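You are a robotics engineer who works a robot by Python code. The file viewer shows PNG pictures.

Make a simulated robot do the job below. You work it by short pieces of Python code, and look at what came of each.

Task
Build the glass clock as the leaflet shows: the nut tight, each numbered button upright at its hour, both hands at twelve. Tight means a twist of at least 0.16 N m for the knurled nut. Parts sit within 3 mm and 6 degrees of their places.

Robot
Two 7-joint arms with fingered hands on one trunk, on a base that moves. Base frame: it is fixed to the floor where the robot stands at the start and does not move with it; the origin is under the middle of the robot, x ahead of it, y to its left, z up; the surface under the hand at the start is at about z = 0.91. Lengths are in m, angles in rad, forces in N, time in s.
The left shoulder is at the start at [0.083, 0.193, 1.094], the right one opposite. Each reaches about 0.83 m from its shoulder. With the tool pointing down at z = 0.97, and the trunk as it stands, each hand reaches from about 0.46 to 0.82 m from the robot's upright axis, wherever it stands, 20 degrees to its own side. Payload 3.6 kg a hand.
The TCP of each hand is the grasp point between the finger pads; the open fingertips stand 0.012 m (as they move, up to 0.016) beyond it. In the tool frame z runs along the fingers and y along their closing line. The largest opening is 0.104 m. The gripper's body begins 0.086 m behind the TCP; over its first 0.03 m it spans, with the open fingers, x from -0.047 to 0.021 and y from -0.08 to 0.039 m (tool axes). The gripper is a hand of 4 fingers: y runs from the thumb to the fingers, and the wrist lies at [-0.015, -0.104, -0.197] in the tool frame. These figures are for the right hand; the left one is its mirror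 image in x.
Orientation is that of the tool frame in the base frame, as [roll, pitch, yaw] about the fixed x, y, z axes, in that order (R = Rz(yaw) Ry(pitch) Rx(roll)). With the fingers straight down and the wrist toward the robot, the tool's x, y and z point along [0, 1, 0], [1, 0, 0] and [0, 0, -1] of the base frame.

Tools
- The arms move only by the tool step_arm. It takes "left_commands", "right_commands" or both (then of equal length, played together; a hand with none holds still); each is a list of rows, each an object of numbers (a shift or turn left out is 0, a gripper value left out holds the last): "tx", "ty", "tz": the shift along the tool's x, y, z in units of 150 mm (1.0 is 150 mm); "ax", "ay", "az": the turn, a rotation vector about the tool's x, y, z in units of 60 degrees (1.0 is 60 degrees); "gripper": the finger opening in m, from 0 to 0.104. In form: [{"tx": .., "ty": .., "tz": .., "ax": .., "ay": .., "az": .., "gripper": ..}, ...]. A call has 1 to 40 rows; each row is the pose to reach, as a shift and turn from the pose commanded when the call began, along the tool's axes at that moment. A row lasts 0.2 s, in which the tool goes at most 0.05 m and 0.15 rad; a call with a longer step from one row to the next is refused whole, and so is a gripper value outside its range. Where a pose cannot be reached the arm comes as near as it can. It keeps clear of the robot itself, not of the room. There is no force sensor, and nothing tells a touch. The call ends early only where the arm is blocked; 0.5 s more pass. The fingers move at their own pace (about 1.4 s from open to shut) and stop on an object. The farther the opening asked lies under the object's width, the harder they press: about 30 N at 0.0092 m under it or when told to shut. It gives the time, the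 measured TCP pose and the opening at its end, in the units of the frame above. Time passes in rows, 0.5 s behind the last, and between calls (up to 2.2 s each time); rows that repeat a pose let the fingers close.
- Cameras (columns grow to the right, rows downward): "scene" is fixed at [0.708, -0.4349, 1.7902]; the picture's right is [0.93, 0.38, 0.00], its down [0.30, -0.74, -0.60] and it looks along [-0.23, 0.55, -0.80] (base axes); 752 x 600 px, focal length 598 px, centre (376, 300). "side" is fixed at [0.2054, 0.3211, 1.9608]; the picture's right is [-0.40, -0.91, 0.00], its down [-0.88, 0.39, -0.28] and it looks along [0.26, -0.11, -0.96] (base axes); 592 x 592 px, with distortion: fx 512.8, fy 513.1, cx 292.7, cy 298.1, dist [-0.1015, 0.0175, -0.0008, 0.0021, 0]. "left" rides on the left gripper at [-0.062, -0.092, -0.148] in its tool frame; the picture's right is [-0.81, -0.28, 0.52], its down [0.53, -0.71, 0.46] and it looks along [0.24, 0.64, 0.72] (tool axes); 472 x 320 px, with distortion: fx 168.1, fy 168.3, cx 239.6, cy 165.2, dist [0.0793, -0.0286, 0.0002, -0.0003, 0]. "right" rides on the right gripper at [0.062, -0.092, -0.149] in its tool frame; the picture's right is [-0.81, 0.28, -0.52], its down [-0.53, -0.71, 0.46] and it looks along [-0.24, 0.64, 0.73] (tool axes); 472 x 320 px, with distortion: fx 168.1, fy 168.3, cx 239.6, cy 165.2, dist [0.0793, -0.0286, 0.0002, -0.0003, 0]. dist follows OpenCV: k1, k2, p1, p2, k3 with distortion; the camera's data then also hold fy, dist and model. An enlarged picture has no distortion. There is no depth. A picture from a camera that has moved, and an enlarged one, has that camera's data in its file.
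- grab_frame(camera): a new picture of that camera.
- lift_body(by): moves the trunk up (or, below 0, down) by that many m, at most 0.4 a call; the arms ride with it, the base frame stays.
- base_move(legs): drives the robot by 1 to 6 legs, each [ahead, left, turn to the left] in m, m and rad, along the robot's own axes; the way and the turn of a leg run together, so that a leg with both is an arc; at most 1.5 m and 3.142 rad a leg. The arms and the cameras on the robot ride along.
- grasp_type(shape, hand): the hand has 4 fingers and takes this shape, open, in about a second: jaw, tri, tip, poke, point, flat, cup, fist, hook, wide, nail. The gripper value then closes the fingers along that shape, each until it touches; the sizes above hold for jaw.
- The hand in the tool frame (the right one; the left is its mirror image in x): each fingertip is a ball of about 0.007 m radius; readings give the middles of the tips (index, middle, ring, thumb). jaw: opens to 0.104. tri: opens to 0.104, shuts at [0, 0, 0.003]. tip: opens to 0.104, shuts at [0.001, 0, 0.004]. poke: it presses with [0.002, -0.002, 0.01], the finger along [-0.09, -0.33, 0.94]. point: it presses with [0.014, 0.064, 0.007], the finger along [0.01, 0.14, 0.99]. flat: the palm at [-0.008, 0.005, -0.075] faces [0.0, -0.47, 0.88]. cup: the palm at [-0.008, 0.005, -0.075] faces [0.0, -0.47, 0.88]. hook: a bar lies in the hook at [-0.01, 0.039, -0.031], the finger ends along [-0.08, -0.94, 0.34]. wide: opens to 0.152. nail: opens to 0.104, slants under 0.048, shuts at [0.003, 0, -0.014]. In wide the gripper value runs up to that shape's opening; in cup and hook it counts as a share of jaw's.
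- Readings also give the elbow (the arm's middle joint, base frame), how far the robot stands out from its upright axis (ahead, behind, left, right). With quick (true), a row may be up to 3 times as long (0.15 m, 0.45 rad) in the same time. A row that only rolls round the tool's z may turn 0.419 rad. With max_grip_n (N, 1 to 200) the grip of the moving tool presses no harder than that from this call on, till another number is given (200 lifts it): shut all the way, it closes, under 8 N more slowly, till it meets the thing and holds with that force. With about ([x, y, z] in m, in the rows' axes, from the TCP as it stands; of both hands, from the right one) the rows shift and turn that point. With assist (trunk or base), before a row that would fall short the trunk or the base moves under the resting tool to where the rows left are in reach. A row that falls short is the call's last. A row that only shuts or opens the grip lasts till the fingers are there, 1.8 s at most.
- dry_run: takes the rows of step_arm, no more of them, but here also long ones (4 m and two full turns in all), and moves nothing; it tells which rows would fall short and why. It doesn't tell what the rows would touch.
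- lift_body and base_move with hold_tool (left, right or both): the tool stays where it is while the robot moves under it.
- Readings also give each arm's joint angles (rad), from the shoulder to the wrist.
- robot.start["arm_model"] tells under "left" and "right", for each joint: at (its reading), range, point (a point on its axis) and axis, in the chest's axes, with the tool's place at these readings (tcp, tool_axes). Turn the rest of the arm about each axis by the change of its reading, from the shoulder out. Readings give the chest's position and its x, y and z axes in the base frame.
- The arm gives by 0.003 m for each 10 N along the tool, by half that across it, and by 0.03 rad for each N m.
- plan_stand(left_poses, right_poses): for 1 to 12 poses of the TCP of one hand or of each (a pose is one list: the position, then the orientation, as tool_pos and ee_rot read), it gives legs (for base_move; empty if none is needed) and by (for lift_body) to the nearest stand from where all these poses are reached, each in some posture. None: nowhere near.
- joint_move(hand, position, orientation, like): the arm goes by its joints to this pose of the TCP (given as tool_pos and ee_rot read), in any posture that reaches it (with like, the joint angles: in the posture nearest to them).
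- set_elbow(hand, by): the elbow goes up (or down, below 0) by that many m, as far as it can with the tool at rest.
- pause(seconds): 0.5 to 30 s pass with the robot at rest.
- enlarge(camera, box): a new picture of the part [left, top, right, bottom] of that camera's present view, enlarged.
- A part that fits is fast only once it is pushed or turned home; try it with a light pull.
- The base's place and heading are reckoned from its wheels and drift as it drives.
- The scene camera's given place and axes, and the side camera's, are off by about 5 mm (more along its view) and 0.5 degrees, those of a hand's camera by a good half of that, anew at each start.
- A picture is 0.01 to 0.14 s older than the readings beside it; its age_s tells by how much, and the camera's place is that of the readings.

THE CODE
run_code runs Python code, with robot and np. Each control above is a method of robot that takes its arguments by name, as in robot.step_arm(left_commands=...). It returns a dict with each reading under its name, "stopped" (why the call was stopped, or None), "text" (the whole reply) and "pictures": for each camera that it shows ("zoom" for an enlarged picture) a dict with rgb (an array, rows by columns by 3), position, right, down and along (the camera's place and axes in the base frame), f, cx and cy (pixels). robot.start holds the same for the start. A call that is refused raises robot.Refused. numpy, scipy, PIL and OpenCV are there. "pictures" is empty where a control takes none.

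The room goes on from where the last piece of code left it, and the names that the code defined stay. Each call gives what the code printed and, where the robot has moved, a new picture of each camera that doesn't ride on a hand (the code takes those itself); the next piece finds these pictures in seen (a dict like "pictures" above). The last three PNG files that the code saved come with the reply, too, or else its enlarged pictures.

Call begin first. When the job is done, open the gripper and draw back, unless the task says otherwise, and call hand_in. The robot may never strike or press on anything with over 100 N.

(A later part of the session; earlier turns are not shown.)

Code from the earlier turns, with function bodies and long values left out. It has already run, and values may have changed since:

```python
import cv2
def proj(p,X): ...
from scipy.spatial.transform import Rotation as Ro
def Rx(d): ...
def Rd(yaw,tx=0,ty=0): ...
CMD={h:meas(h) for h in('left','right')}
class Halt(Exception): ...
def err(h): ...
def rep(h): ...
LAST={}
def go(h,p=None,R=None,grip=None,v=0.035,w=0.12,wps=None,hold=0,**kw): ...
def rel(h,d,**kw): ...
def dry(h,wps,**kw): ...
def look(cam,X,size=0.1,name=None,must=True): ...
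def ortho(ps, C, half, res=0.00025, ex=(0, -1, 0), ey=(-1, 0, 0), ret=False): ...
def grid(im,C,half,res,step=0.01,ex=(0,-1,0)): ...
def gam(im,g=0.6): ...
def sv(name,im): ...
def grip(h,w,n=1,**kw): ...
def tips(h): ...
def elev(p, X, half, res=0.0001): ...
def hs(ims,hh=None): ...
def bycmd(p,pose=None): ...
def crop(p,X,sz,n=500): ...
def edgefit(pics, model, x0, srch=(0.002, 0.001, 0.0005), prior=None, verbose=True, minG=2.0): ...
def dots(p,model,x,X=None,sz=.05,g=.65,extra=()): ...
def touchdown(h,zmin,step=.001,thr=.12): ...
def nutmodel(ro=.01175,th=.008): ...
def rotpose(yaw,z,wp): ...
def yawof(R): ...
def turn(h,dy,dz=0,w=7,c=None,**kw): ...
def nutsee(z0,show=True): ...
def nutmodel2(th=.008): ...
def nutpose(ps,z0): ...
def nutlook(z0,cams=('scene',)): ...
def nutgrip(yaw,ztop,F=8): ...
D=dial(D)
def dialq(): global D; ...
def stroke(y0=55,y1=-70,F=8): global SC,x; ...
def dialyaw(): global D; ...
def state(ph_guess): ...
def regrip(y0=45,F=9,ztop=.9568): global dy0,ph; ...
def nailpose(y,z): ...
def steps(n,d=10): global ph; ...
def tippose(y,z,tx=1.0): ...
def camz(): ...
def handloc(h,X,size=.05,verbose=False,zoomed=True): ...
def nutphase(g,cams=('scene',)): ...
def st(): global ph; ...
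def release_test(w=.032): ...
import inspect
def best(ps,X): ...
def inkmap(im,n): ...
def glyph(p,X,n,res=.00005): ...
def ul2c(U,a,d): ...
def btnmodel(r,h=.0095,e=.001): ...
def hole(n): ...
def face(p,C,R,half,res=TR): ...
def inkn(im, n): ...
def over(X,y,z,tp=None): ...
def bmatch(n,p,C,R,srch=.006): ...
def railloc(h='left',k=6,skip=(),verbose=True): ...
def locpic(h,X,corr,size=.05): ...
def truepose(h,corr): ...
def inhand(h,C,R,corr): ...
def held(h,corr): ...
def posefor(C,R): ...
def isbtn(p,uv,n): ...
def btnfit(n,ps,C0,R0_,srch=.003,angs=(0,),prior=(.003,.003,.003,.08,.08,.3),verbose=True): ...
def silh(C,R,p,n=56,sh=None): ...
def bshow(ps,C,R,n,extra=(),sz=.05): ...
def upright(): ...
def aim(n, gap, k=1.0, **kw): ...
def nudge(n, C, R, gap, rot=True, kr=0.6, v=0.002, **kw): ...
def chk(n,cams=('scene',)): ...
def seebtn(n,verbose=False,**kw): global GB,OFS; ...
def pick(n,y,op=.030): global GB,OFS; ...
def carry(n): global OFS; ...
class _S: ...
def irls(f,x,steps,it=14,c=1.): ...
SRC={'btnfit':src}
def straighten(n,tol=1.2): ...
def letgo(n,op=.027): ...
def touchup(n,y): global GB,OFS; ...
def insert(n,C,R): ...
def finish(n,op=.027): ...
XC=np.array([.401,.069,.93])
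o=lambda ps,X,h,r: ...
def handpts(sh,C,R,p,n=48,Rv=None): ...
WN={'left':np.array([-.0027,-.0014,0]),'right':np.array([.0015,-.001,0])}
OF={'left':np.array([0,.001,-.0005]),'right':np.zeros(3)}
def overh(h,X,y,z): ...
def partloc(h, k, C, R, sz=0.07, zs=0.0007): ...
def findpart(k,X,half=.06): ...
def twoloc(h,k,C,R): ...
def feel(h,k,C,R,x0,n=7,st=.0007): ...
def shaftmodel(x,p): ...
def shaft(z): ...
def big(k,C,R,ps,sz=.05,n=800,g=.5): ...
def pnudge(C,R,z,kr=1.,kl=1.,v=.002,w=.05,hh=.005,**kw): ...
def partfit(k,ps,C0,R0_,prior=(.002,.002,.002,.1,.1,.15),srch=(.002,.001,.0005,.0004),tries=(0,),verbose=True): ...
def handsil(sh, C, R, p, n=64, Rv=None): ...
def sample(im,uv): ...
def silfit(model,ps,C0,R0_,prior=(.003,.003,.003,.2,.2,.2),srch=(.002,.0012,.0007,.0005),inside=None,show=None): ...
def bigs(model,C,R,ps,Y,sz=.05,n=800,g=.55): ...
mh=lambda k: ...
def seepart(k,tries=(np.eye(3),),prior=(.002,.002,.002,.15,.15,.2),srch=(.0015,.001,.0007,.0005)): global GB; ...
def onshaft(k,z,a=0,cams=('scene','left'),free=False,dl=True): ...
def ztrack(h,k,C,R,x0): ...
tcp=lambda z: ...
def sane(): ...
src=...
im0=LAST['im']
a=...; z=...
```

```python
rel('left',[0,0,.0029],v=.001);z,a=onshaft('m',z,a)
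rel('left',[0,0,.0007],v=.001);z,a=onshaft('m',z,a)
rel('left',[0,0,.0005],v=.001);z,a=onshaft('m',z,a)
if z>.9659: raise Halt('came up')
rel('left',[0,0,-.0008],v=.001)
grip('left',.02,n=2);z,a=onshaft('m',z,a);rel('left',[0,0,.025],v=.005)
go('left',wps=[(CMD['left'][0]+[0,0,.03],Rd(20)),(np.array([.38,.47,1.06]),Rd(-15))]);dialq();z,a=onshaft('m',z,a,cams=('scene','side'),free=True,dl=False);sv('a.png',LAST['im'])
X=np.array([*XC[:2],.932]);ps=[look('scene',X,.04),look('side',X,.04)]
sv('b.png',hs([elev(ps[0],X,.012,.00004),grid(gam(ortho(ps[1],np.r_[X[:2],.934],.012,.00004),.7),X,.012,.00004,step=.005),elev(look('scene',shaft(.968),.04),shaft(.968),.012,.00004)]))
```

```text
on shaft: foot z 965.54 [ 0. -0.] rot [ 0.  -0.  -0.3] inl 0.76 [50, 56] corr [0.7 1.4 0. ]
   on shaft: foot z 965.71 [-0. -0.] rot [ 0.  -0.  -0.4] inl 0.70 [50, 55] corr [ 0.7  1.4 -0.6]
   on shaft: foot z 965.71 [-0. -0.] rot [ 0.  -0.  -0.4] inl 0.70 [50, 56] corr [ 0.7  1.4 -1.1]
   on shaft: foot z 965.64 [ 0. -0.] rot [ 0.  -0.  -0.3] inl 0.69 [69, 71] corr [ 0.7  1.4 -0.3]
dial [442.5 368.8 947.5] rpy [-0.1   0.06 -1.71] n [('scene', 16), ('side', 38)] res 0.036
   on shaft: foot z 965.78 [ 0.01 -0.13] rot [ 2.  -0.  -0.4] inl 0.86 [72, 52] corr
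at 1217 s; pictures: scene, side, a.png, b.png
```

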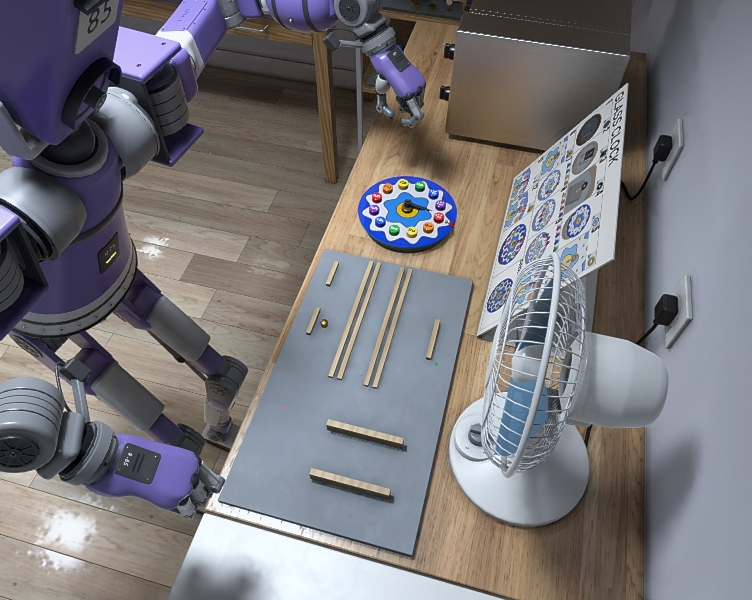

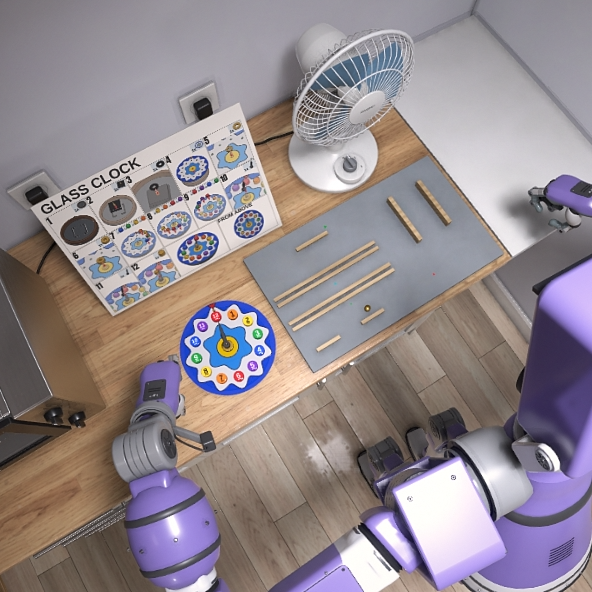

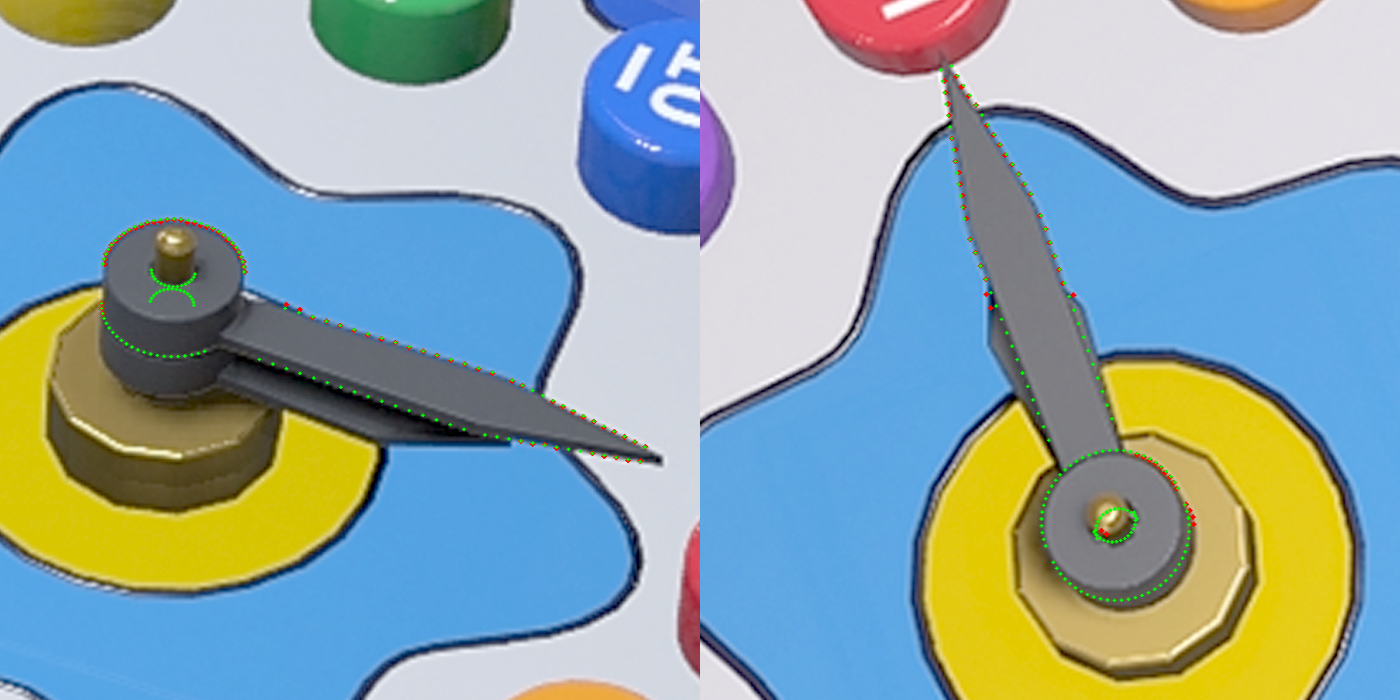

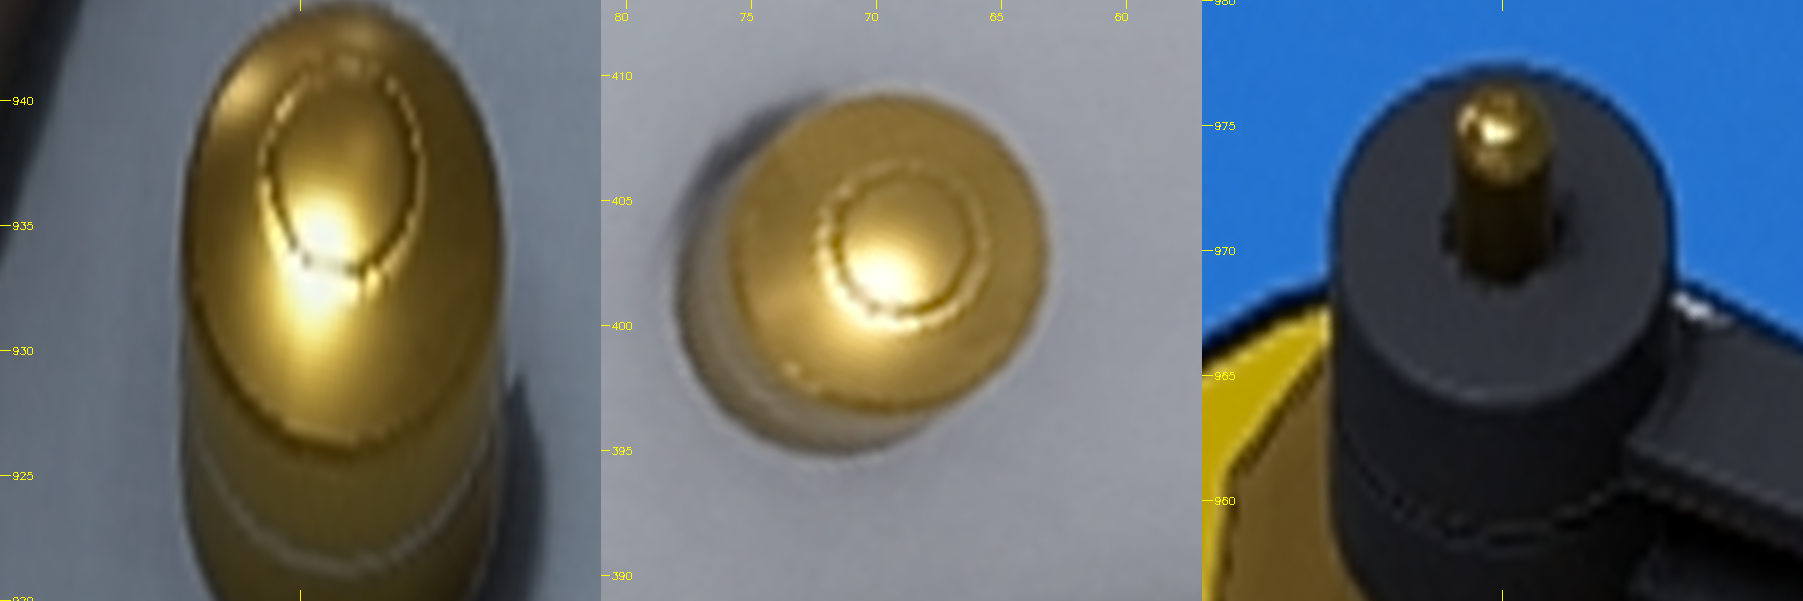

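```python
CS=np.array([.0064,.0083])
def capsil(C,R,p,n=64,sh=None):
    # C: middle of the rim's plane (top of the straight wall)
    r,h=CS if sh is None else sh;t=np.linspace(0,2*np.pi,n,endpoint=False);e=np.stack([np.cos(t),np.sin(t),0*t],1)@R.T;T=np.stack([-np.sin(t),np.cos(t),0*t],1)@R.T;z=R[:,2];v=p['position']-C
    near=(e@v>0)[:,None];s=np.cross(z,v);s/=np.linalg.norm(s);Y=[(C+k*r*s-z*q,k*s) for k in(-1,1) for q in np.linspace(.0005,h-.0005,10)]
    return np.vstack([C+r*e-near*h*z,[y[0] for y in Y]]),np.vstack([T,np.tile(z,(20,1))]),np.vstack([e,[y[1] for y in Y]])
md=lambda x,p:capsil(x[:3],np.eye(3),p,sh=x[3:5])[:2]
x=edgefit(ps,md,np.r_[.4028,.0695,.9342,CS],srch=(.001,.0006,.0004),prior=np.array([.002,.002,.002,.001,.002]));CS=x[3:5].copy();CP=x[:3].copy();im0=hs([dots(p,md,x,CP-[0,0,.004],.03) for p in ps])
def caploc(h,C):
    p=bycmd(look(h,C-[0,0,.004],.05));e=err(h)[0]/1000+[0,0,-.0003];md=lambda x,p:capsil(C-np.r_[x,e[2]],np.eye(3),p)[:2]
    x=edgefit([p],md,e[:2],srch=(.003,.0015,.0008,.0005),prior=np.array([.002,.002]),verbose=False);LAST['im']=dots(p,md,x,C-[0,0,.004],.05);x=np.r_[x,e[2]];print('   caploc',(x*1000).round(2),'reading',err(h)[0].round(1),'inl %.2f'%LAST['inl']);return x
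y=-70;OF['left']=np.array([0,.0007,0]);WN['left']=np.array([-.0028,-.002,0])
t=dry('left',[(np.array([.42,.22,1.03]),Rd(-40)),overh('left',CP,y,.98),overh('left',CP,y,.915),overh('left',CP,y,.99),overh('left',shaft(0),10,1.02),overh('left',shaft(0),10,.96)]);print(t[:200])
if t.startswith('every'):
    go('left',wps=[(np.array([.42,.22,1.03]),Rd(-40)),overh('left',CP,y,.98),overh('left',CP,y,.94)],grip=.021);x=caploc('left',CP);im1=LAST['im']
    go('left',*overh('left',CP,y,.928),v=.005);x=caploc('left',CP);rep('left')
    sv('a.png',np.vstack([im0,hs([im1,LAST['im']])]));sv('b.png',gam(look('left',CP,.12)['rgb'],.7))
```

```text
fit [402.54  69.73 935.02   6.4    8.99] inliers 0.89 of 145
every row is in reach
left fingertips at the last pose, as now bent (base frame): [[0.462, 0.372, 0.973], [0.438, 0.38, 1.007], [0.433, 0.395, 1.016], [0.427, 0.365, 0.975]]
   caploc [-0.83 -1.08  0.3 ] reading [-0.2  1.   0.6] inl 0.74
   caploc [ 0.39 -1.77  0.1 ] reading [0.2 0.2 0.4] inl 0.70
left at [0.4061 0.0683 0.9284] err mm [0.2 0.2 0.4] deg [-0.01  0.12  0.34] w 0.0198 q [ 1.79  0.95 -1.63  2.16  1.35 -0.8   0.01] chest z 1.2172
at 1221 s; pictures: scene, side, a.png, b.png
```

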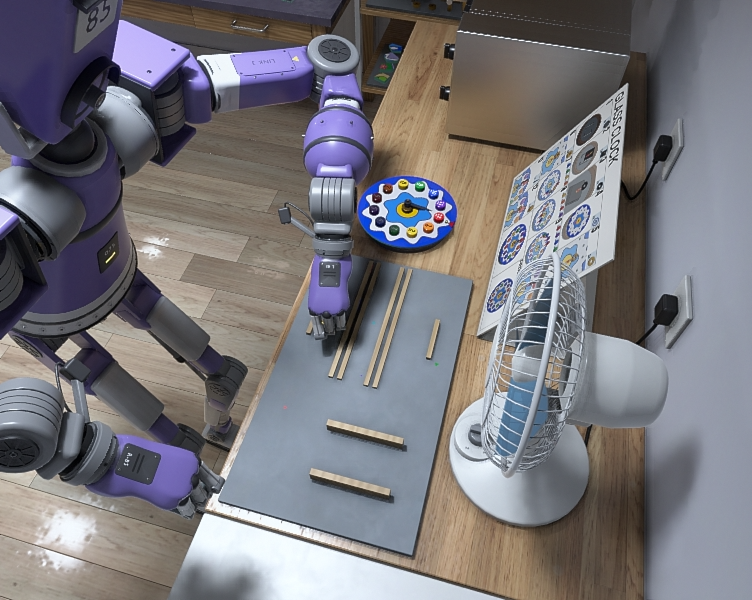

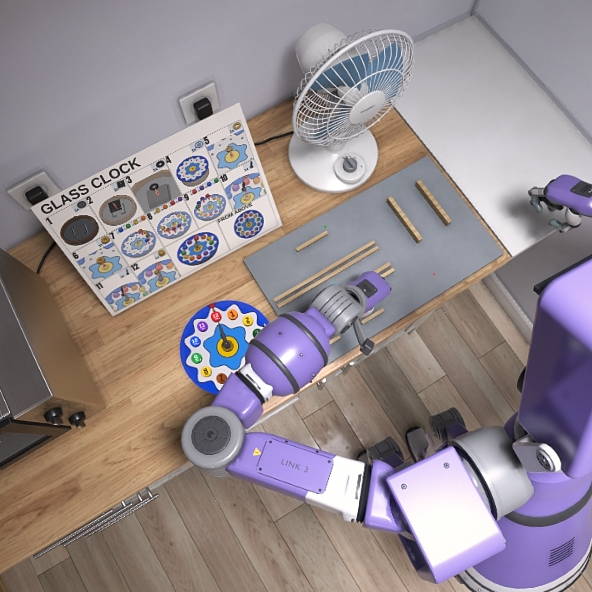

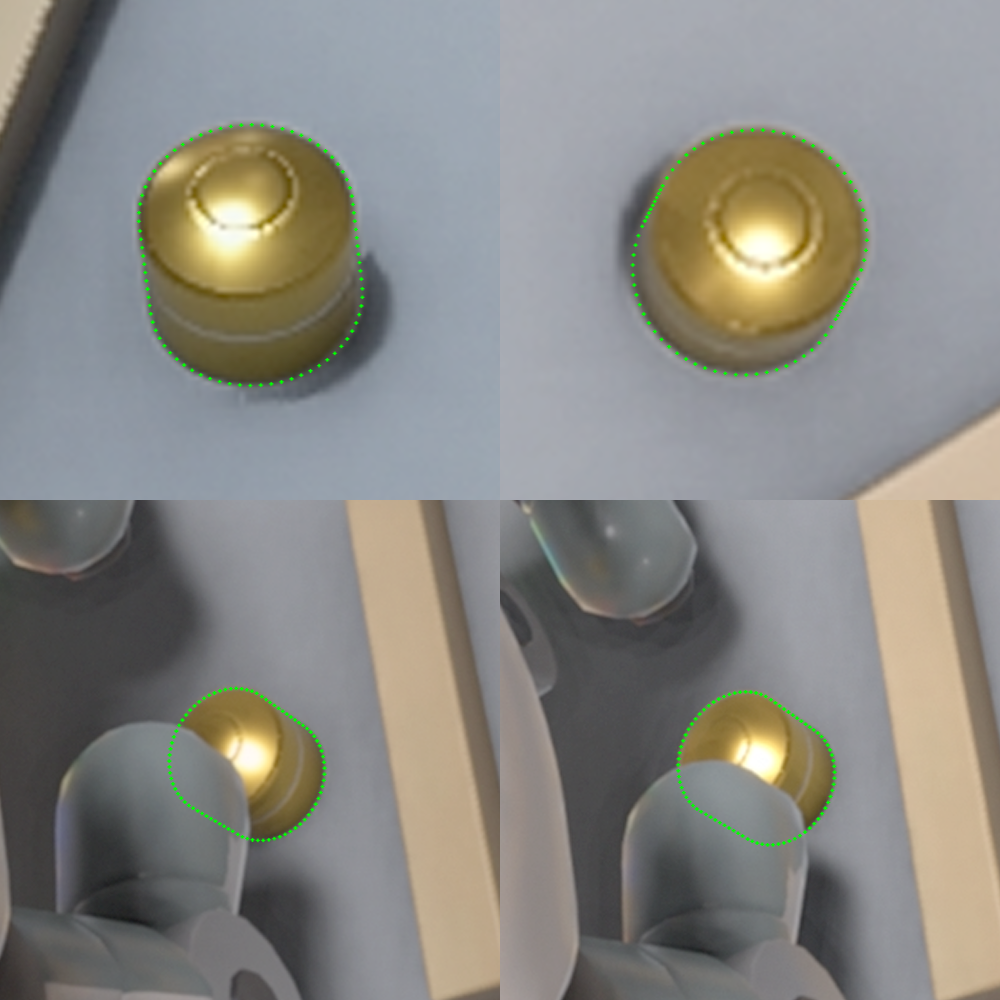

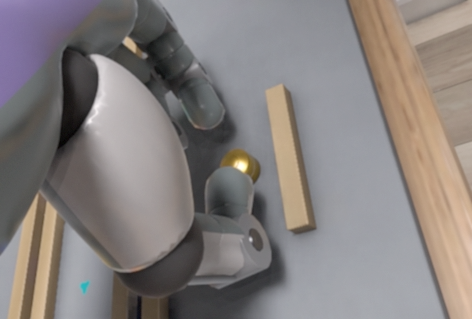

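```python
OF['left']=np.array([.0002,-.0015,0]);go('left',*overh('left',CP,y,.921),v=.004);x=caploc('left',CP);OF['left'][:2]=.5*(OF['left'][:2]+x[:2])
go('left',*overh('left',CP,y,.9168),v=.002);x=caploc('left',CP);im0=LAST['im']
grip('left',0,n=3,max_grip_n=6);print(tips('left')[[0,3]].round(4));x2=caploc('left',CP);im1=LAST['im']
w=np.ptp(tips('left')[[0,3],1])
if not .0205<w<.027: raise Halt('width')
GB=inhand('left',CP,np.eye(3),np.r_[x2,0,0,0]);print(GB[0]*1000)
rel('left',[0,0,.01],v=.002);rel('left',[0,0,.04],v=.008);print(tips('left')[[0,3]].round(4))
C1,R1=held('left',np.r_[x2,0,0,0]);p=locpic('left',C1-[0,0,.004],np.r_[x2,0,0,0],.05);sv('a.png',hs([im0,im1,dots(p,lambda x,p:capsil(C1,R1,p)[:2],C1,C1-[0,0,.004],.05)]))
```

```text
caploc [ 0.64 -1.   -1.  ] reading [ 1.3  0.3 -0.7] inl 0.91
   caploc [-0.81 -0.94  0.3 ] reading [ 0.7 -0.3  0.6] inl 0.82
[[-0.0039  0.011  -0.013 ]
 [-0.0023 -0.0135 -0.0156]]
   caploc [-0.79 -2.56  0.4 ] reading [ 0.7 -0.4  0.7] inl 0.45
[ -1.2122  -2.8187 -17.8233]
[[-0.0039  0.011  -0.013 ]
 [-0.003  -0.0133 -0.0147]]
at 1227 s; pictures: scene, side, a.png
```

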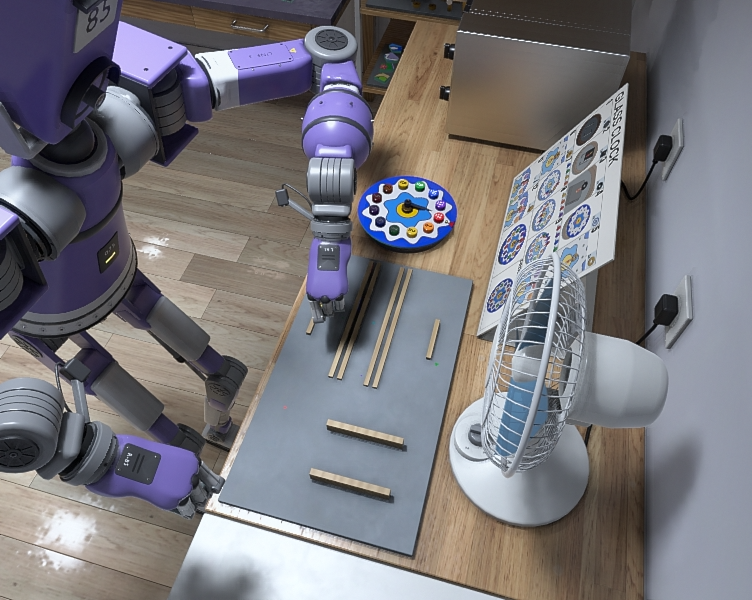

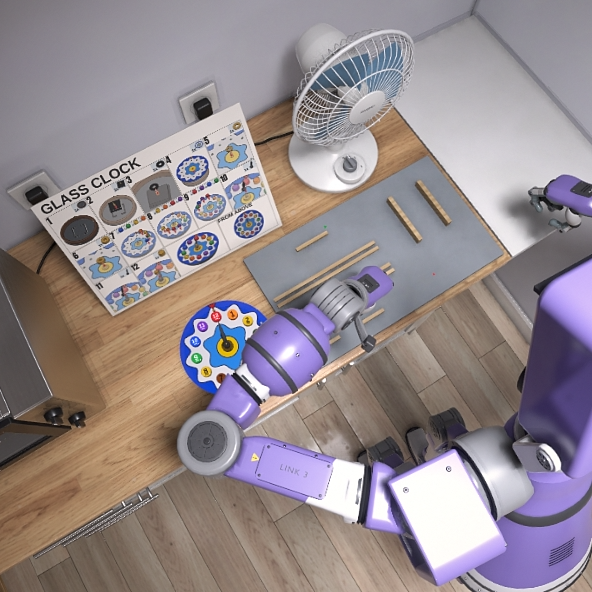

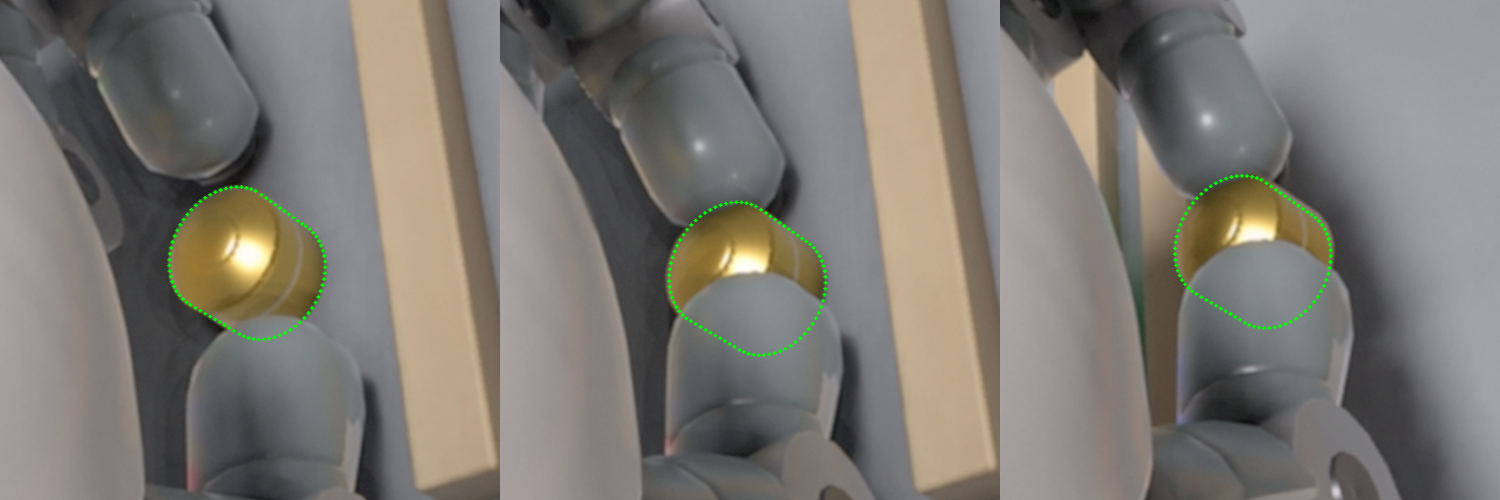

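```python
OF['left']=np.array([.0003,.0013,-.0005]);y=8;Rh=Rd(y);tcp=lambda z:shaft(z+CS[1])-Rh@GB[0]-OF['left'];print(tcp(.99));assert .975<tcp(.99)[2]<.99
go('left',wps=[(CMD['left'][0]+[0,0,.04],CMD['left'][1]),(tcp(1.02),Rh)],v=.015,w=.07);go('left',tcp(.99),Rh,v=.006);dialyaw()
def brass(c):
    r,g,b=c[:,0],c[:,1],c[:,2];return (r>g*1.03)&(g>b*1.15)&(r>b*1.35)&(r>20)
def capfit(ps,C0,R0_,prior=(.002,.002,.002,.15,.15,.001),srch=(.002,.0012,.0007,.0005)):
    x=np.zeros(6);pose=lambda x:(C0+x[:3],Ro.from_rotvec(x[3:6]).as_matrix()@R0_);Gs=[cv2.GaussianBlur(p['rgb'].astype(float),(0,0),.8) for p in ps]
    for sr in srch:
        OB=[];c,r=pose(x)
        for p,g in zip(ps,Gs):
            X,T,N=capsil(c,r,p);uv=proj(p,X);t=proj(p,X+T*1e-4)-uv;t/=np.linalg.norm(t,axis=1)[:,None]+1e-12;nn=np.stack([-t[:,1],t[:,0]],1);nn*=np.sign(((uv-uv.mean(0))*nn).sum(1))[:,None]
            k=p['f']/((c-p['position'])@p['along']);s=np.arange(-sr*k-1,sr*k+1.01,.25);pr=sample(g,uv[:,None]+s[None,:,None]*nn[:,None])[...,2];d=pr[:,2:]-pr[:,:-2];j=d.argmax(1);e=uv+s[1:-1][j][:,None]*nn
            ci,ci2,co=sample(g,e-nn*.0006*k),sample(g,e-nn*.0012*k),sample(g,e+nn*.0005*k)
            ok=brass(ci)&brass(ci2)&~brass(co)&(co[:,2]>150)&(j>0)&(j<d.shape[1]-1);OB.append((((X-c)@r)[ok],e[ok],nn[ok],k))
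        def f(x):
            c,r=pose(x);return np.concatenate([(((proj(p,c+o[0]@r.T)-o[1])*o[2]).sum(1)/o[3]-.00005)/.0001 for p,o in zip(ps,OB) if len(o[0])]+[np.tile(x/np.array(prior)/20,400)])
        s=irls(f,x,[.00005]*3+[.004]*3,it=30,c=max(1,sr/.0004));x=s.x
    r=np.abs(s.fun[:-2400]);LAST['inl']=(r<1.5).mean();LAST['n']=[len(o[0]) for o in OB];LAST['OB']=OB;return pose(x)
def seecap(**kw):
    global GB
    C,R=held('left',np.r_[OF['left'],0,0,0]);Y=C-[0,0,.006];q=handloc('left',Y,.04);c=q['corr'];OF['left']=c[:3].copy();C,R=held('left',c);ps=[look('scene',Y,.04),q]
    C,R=capfit(ps,C,R,**kw);GB=inhand('left',C,R,c);LAST['corr']=c;LAST['ps']=ps;d=C-R[:,2]*CS[1]-shaft(0);LAST['d']=d;ax=D[1].T@R[:,2];LAST['im']=bigs(capsil,C,R,ps,Y,.04,700)
    print('   foot',(d*1000).round(2),'axis lean deg',np.degrees(ax[:2]).round(1),'corr',(c[:3]*1000).round(1),'in hand',(GB[0]*1000).round(1),'inl %.2f'%LAST['inl'],LAST['n']);return C,R
C,R=seecap();C,R=seecap();sv('a.png',LAST['im']);print(tips('left')[[0,3]].round(4))
```

```text
[0.4451 0.3685 0.9817]
   foot [ -0.71  -2.2  991.39] axis lean deg [13.6 10.8] corr [ 0.8  0.6 -0.5] in hand [ -1.2  -1.9 -18.8] inl 0.63 [30, 30]
   foot [ -0.76  -2.2  991.36] axis lean deg [14.2 11.7] corr [ 0.8  0.6 -0.6] in hand [ -1.1  -1.8 -18.8] inl 0.64 [30, 28]
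[[-0.0039  0.011  -0.013 ]
 [-0.003  -0.0139 -0.0152]]
at 1234 s; pictures: scene, side, a.png
```

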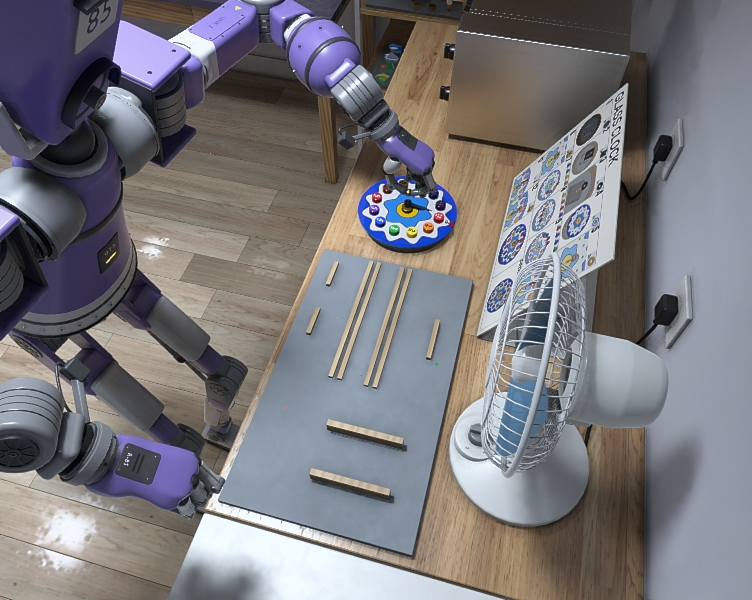

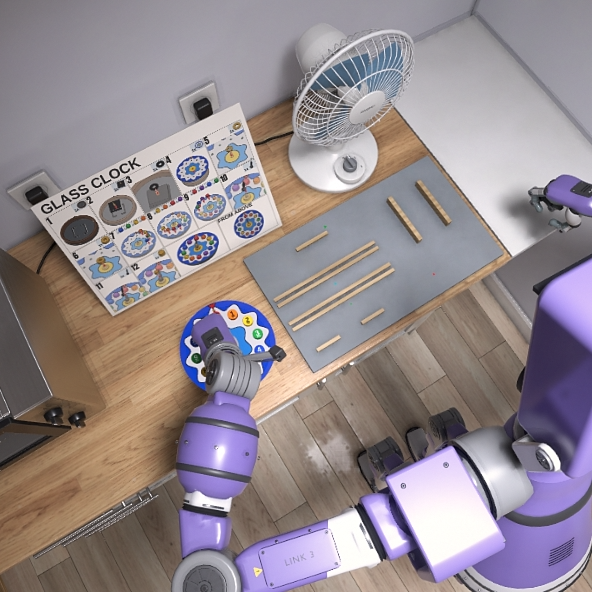

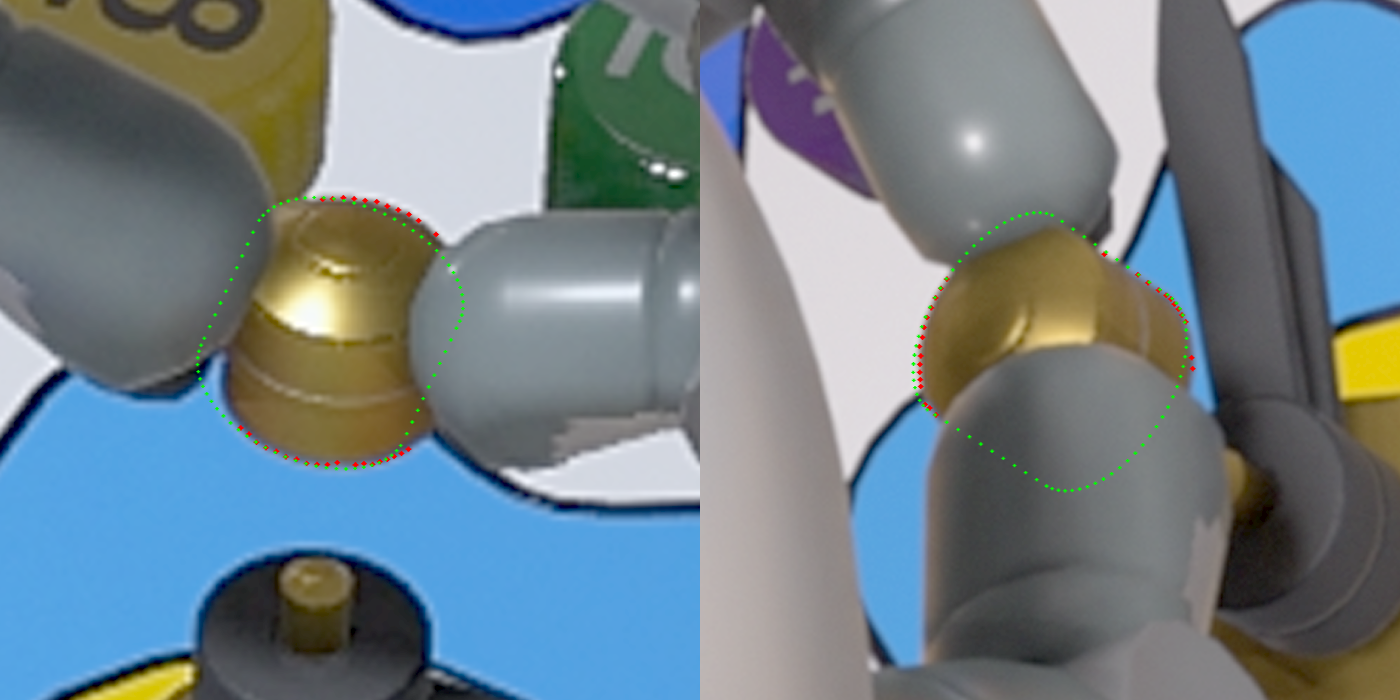

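```python
def arcs(C,R,p,dz,n=96):
    t=np.linspace(0,2*np.pi,n,endpoint=False);e=np.stack([np.cos(t),np.sin(t),0*t],1)@R.T;T=np.stack([-np.sin(t),np.cos(t),0*t],1)@R.T;v=p['position']-C;v-=R[:,2]*(v@R[:,2]);v/=np.linalg.norm(v);m=e@v>.25
    return (C+CS[0]*e-dz*R[:,2])[m],T[m]
SEAM=.0049
def capfit(ps,C0,R0_,prior=(.002,.002,.002,.15,.15,.001),srch=(.0015,.001,.0007,.0005)):
    x=np.zeros(6);pose=lambda x:(C0+x[:3],Ro.from_rotvec(x[3:6]).as_matrix()@R0_);Gs=[cv2.GaussianBlur(p['rgb'].astype(float),(0,0),.8) for p in ps]
    for sr in srch:
        OB=[];c,r=pose(x)
        for p,g in zip(ps,Gs):
            k=p['f']/((c-p['position'])@p['along']);s=np.arange(-sr*k-1,sr*k+1.01,.25);L=[];E=[];N=[];B=[];cen=proj(p,c-r[:,2]*.0045)[0]
            for kind in('sil','rim','seam'):
                X,T=capsil(c,r,p)[:2] if kind=='sil' else arcs(c,r,p,0 if kind=='rim' else SEAM)
                uv=proj(p,X);t=proj(p,X+T*1e-4)-uv;t/=np.linalg.norm(t,axis=1)[:,None]+1e-12;nn=np.stack([-t[:,1],t[:,0]],1)
                nn*=np.sign(((uv-(cen if kind=='sil' else proj(p,c+r[:,2]*.005)[0]))*nn).sum(1))[:,None];P=lambda o:sum(sample(g,uv[:,None]+dt*t[:,None]+(s+o)[None,:,None]*nn[:,None]) for dt in(-1.5,0,1.5))/3
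                if kind=='sil': d=(P(.5)-P(-.5))[...,2]
                elif kind=='rim': d=np.linalg.norm(np.log(P(.7)+10)-np.log(P(-.7)+10),axis=2)
                else: w=.0003*k;d=np.minimum(P(0)-P(w),P(0)-P(-w))[...,2]
                j=d.argmax(1);e=uv+s[j][:,None]*nn;ci,ci2,co=sample(g,e-nn*.0006*k),sample(g,e-nn*.0012*k),sample(g,e+nn*.0006*k);ok=(j>0)&(j<d.shape[1]-1)
                if kind=='sil': ok&=brass(ci)&brass(ci2)&~brass(co)&(co[:,2]>150)
                elif kind=='rim': ok&=(brass(ci)|(ci.min(1)>170))&brass(co)&(d.max(1)>.08)
                else: ok&=brass(ci)&brass(co)&(d.max(1)>3)
                L.append(((X-c)@r)[ok]);E.append(e[ok]);N.append(nn[ok]);B.append(np.full(ok.sum(),.00005 if kind=='sil' else 0))
            OB.append((np.vstack(L),np.vstack(E),np.vstack(N),k,np.concatenate(B),[len(l) for l in L]))
        def f(x):
            c,r=pose(x);return np.concatenate([(((proj(p,c+o[0]@r.T)-o[1])*o[2]).sum(1)/o[3]-o[4])/.0001 for p,o in zip(ps,OB) if len(o[0])]+[np.tile(x/np.array(prior)/20,400)])
        s=irls(f,x,[.00005]*3+[.004]*3,it=30,c=max(1,sr/.0005));x=s.x
    r=np.abs(s.fun[:-2400]);LAST['inl']=(r<1.5).mean();LAST['n']=[o[5] for o in OB];LAST['OB']=OB;return pose(x)
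capall=lambda C,R,p:(np.vstack([capsil(C,R,p)[0],arcs(C,R,p,0,48)[0],arcs(C,R,p,SEAM,48)[0]]),)
c0,r0=capfit(ps,CP,np.eye(3));print((c0-CP)*1000,np.degrees(r0[:2,2]),LAST['inl'],LAST['n']);im0=bigs(capall,c0,r0,ps,CP-[0,0,.004],.03,700)
src=inspect.getsource(seecap).replace("bigs(capsil,","bigs(capall,");SRC['seecap']=src;exec(src)
GB=(np.array([-.002,-.002,-.0183]),Rd(8).T@Rx(-4));C,R=seecap();C,R=seecap();sv('a.png',np.vstack([im0,LAST['im']]))
```

```text
[-0.1407  0.1781  0.6983] [2.9906 1.4718] 0.7555555555555555 [[0, 29, 27], [0, 33, 1]]
   foot [  0.94  -1.89 991.6 ] axis lean deg [-0.8  5.3] corr [ 0.8  0.6 -0.6] in hand [ -1.5  -2.6 -19.5] inl 0.59 [[35, 25, 15], [12, 4, 7]]
   foot [  0.99  -1.84 991.55] axis lean deg [-1.1  5.2] corr [ 0.8  0.6 -0.6] in hand [ -1.5  -2.6 -19.4] inl 0.60 [[40, 24, 13], [14, 7, 7]]
at 1234 s; pictures: a.png
```

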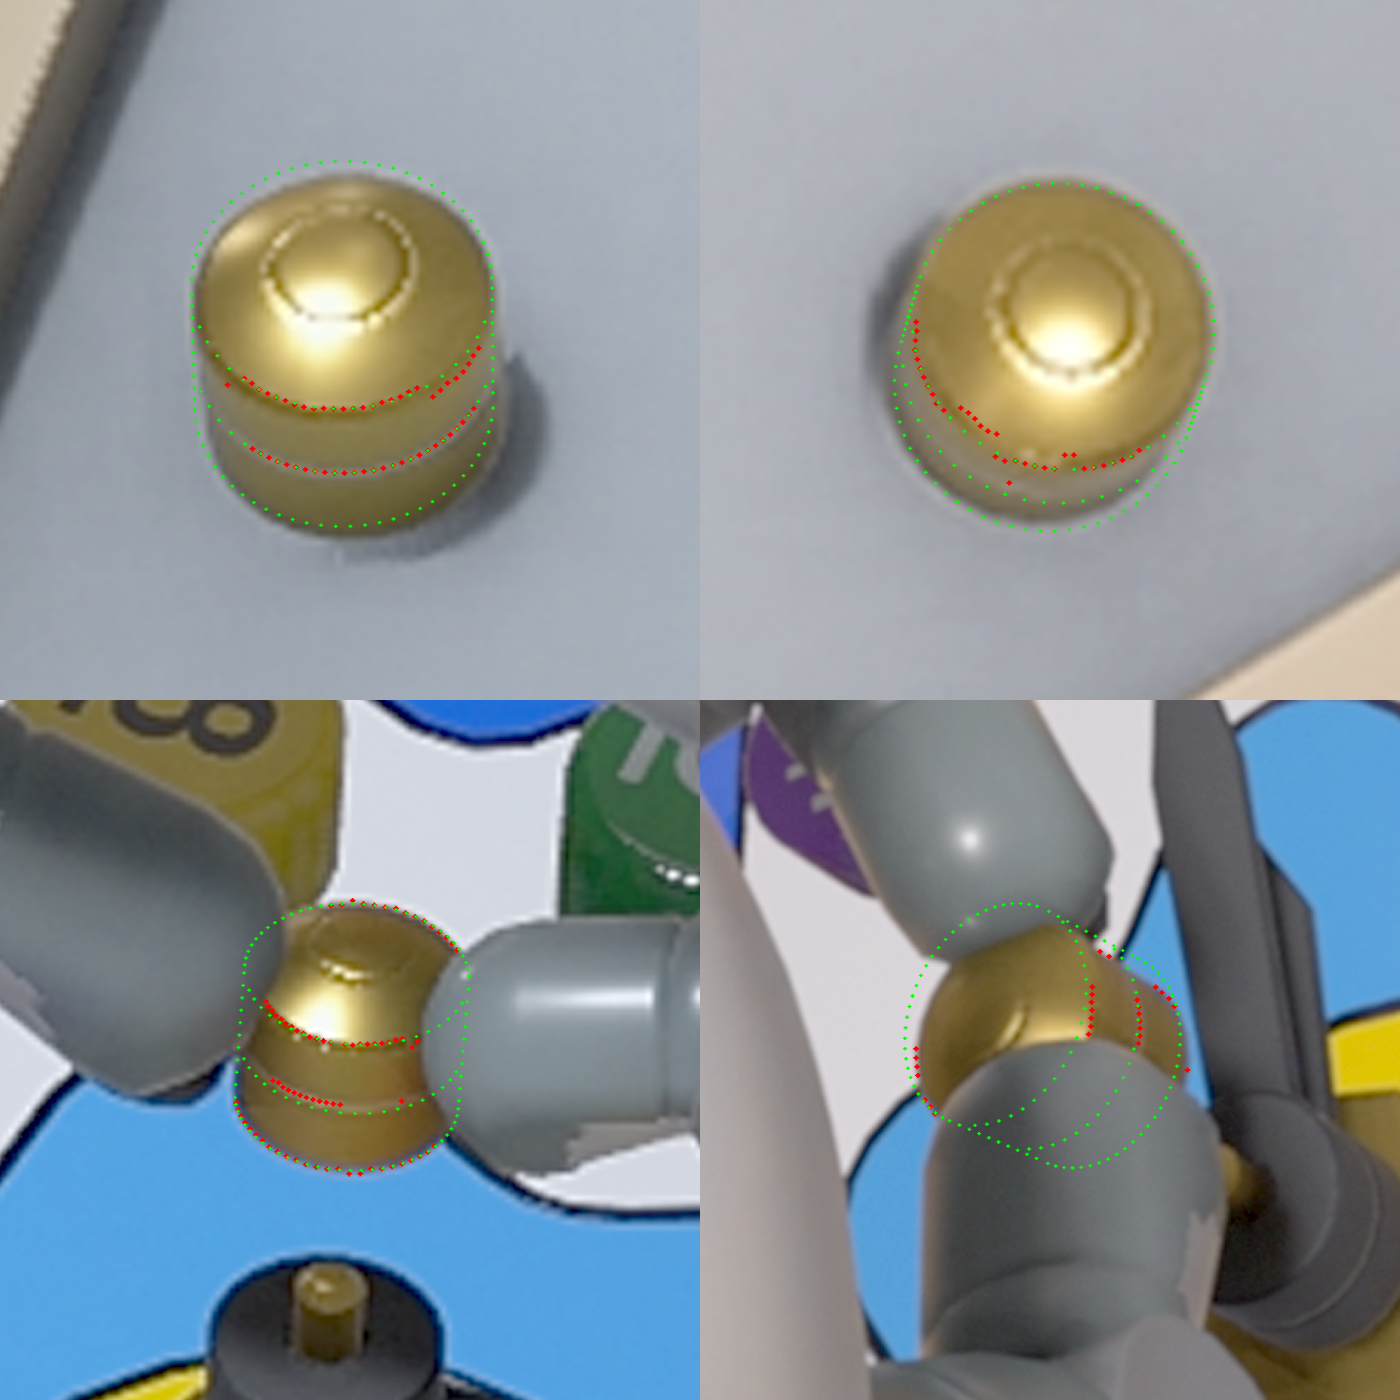

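```python
import inspect
ps_mat=ps
r=seecap()
print(C,R)
sv(LAST['im'],'a.png') if False else None
from PIL import Image
Image.fromarray(LAST['im']).save('cap.png')
```

```text
   foot [  0.63  -1.36 991.09] axis lean deg [0.9 5.4] corr [ 0.8  0.6 -0.5] in hand [ -1.   -2.6 -18.9] inl 0.52 [[35, 24, 15], [16, 6, 8]]
[0.4436 0.3672 1.0005] [[ 0.9999  0.0008 -0.0151]
 [ 0.0006  0.9957  0.0928]
 [ 0.0151 -0.0928  0.9956]]
at 1234 s; pictures: cap.png
```

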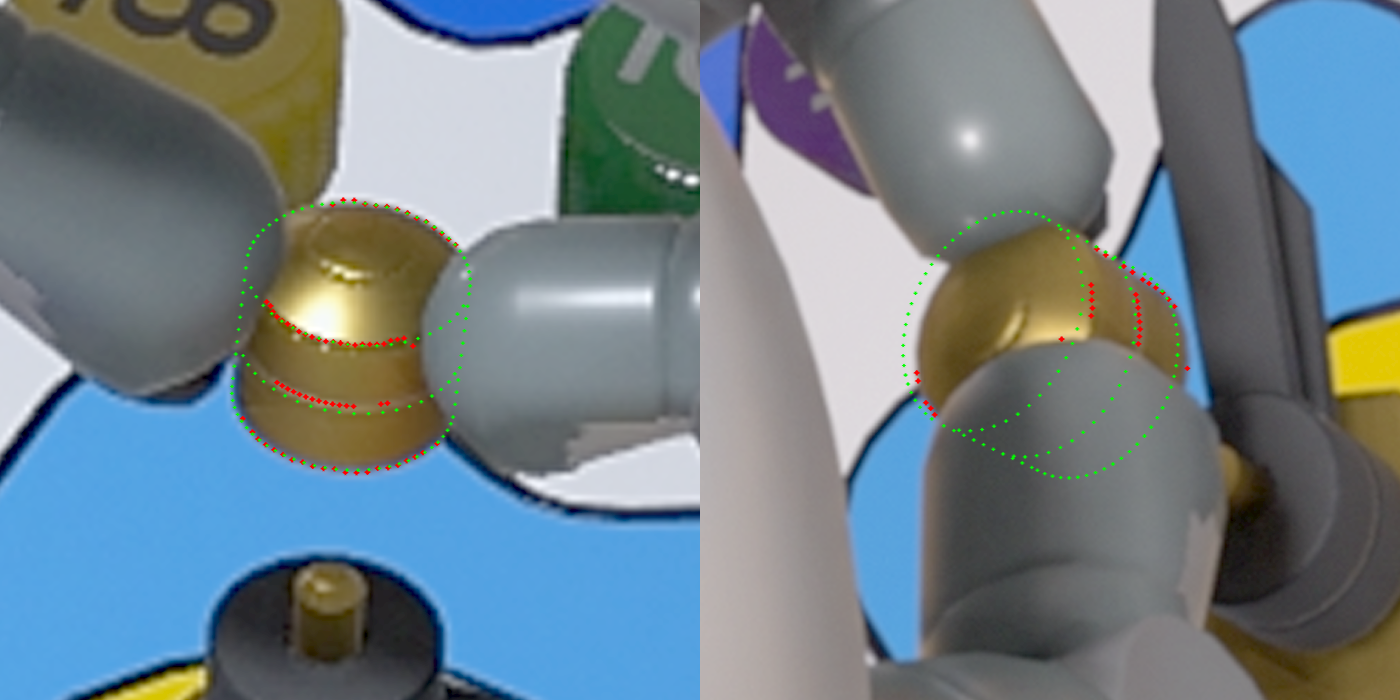

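```python
print([ (p['position'].round(3),p['f'],p['rgb'].shape) for p in ps_mat])
ims=[]
for p in ps_mat:
    q=crop(p,CP-[0,0,.003],.026,700);im=gam(q['rgb'],.6)
    for u,v in proj(q,capall(CP,np.eye(3),p)[0]): cv2.circle(im,(int(u*16),int(v*16)),18,(0,255,0),-1,cv2.LINE_AA,4)
    ims.append(im)
sv('mat.png',hs(ims[:2]))
if len(ims)>2: sv('mat2.png',hs(ims[2:4]))
ims=[gam(crop(p,C-[0,0,.003],.026,700)['rgb'],.6) for p in LAST['ps']]
sv('now.png',hs(ims))
```

```text
[(array([ 0.711, -0.436,  1.798]), 3591.1, (600, 752, 3)), (array([0.207, 0.326, 1.972]), 3049.5, (592, 592, 3))]
at 1234 s; pictures: mat.png, now.png
```

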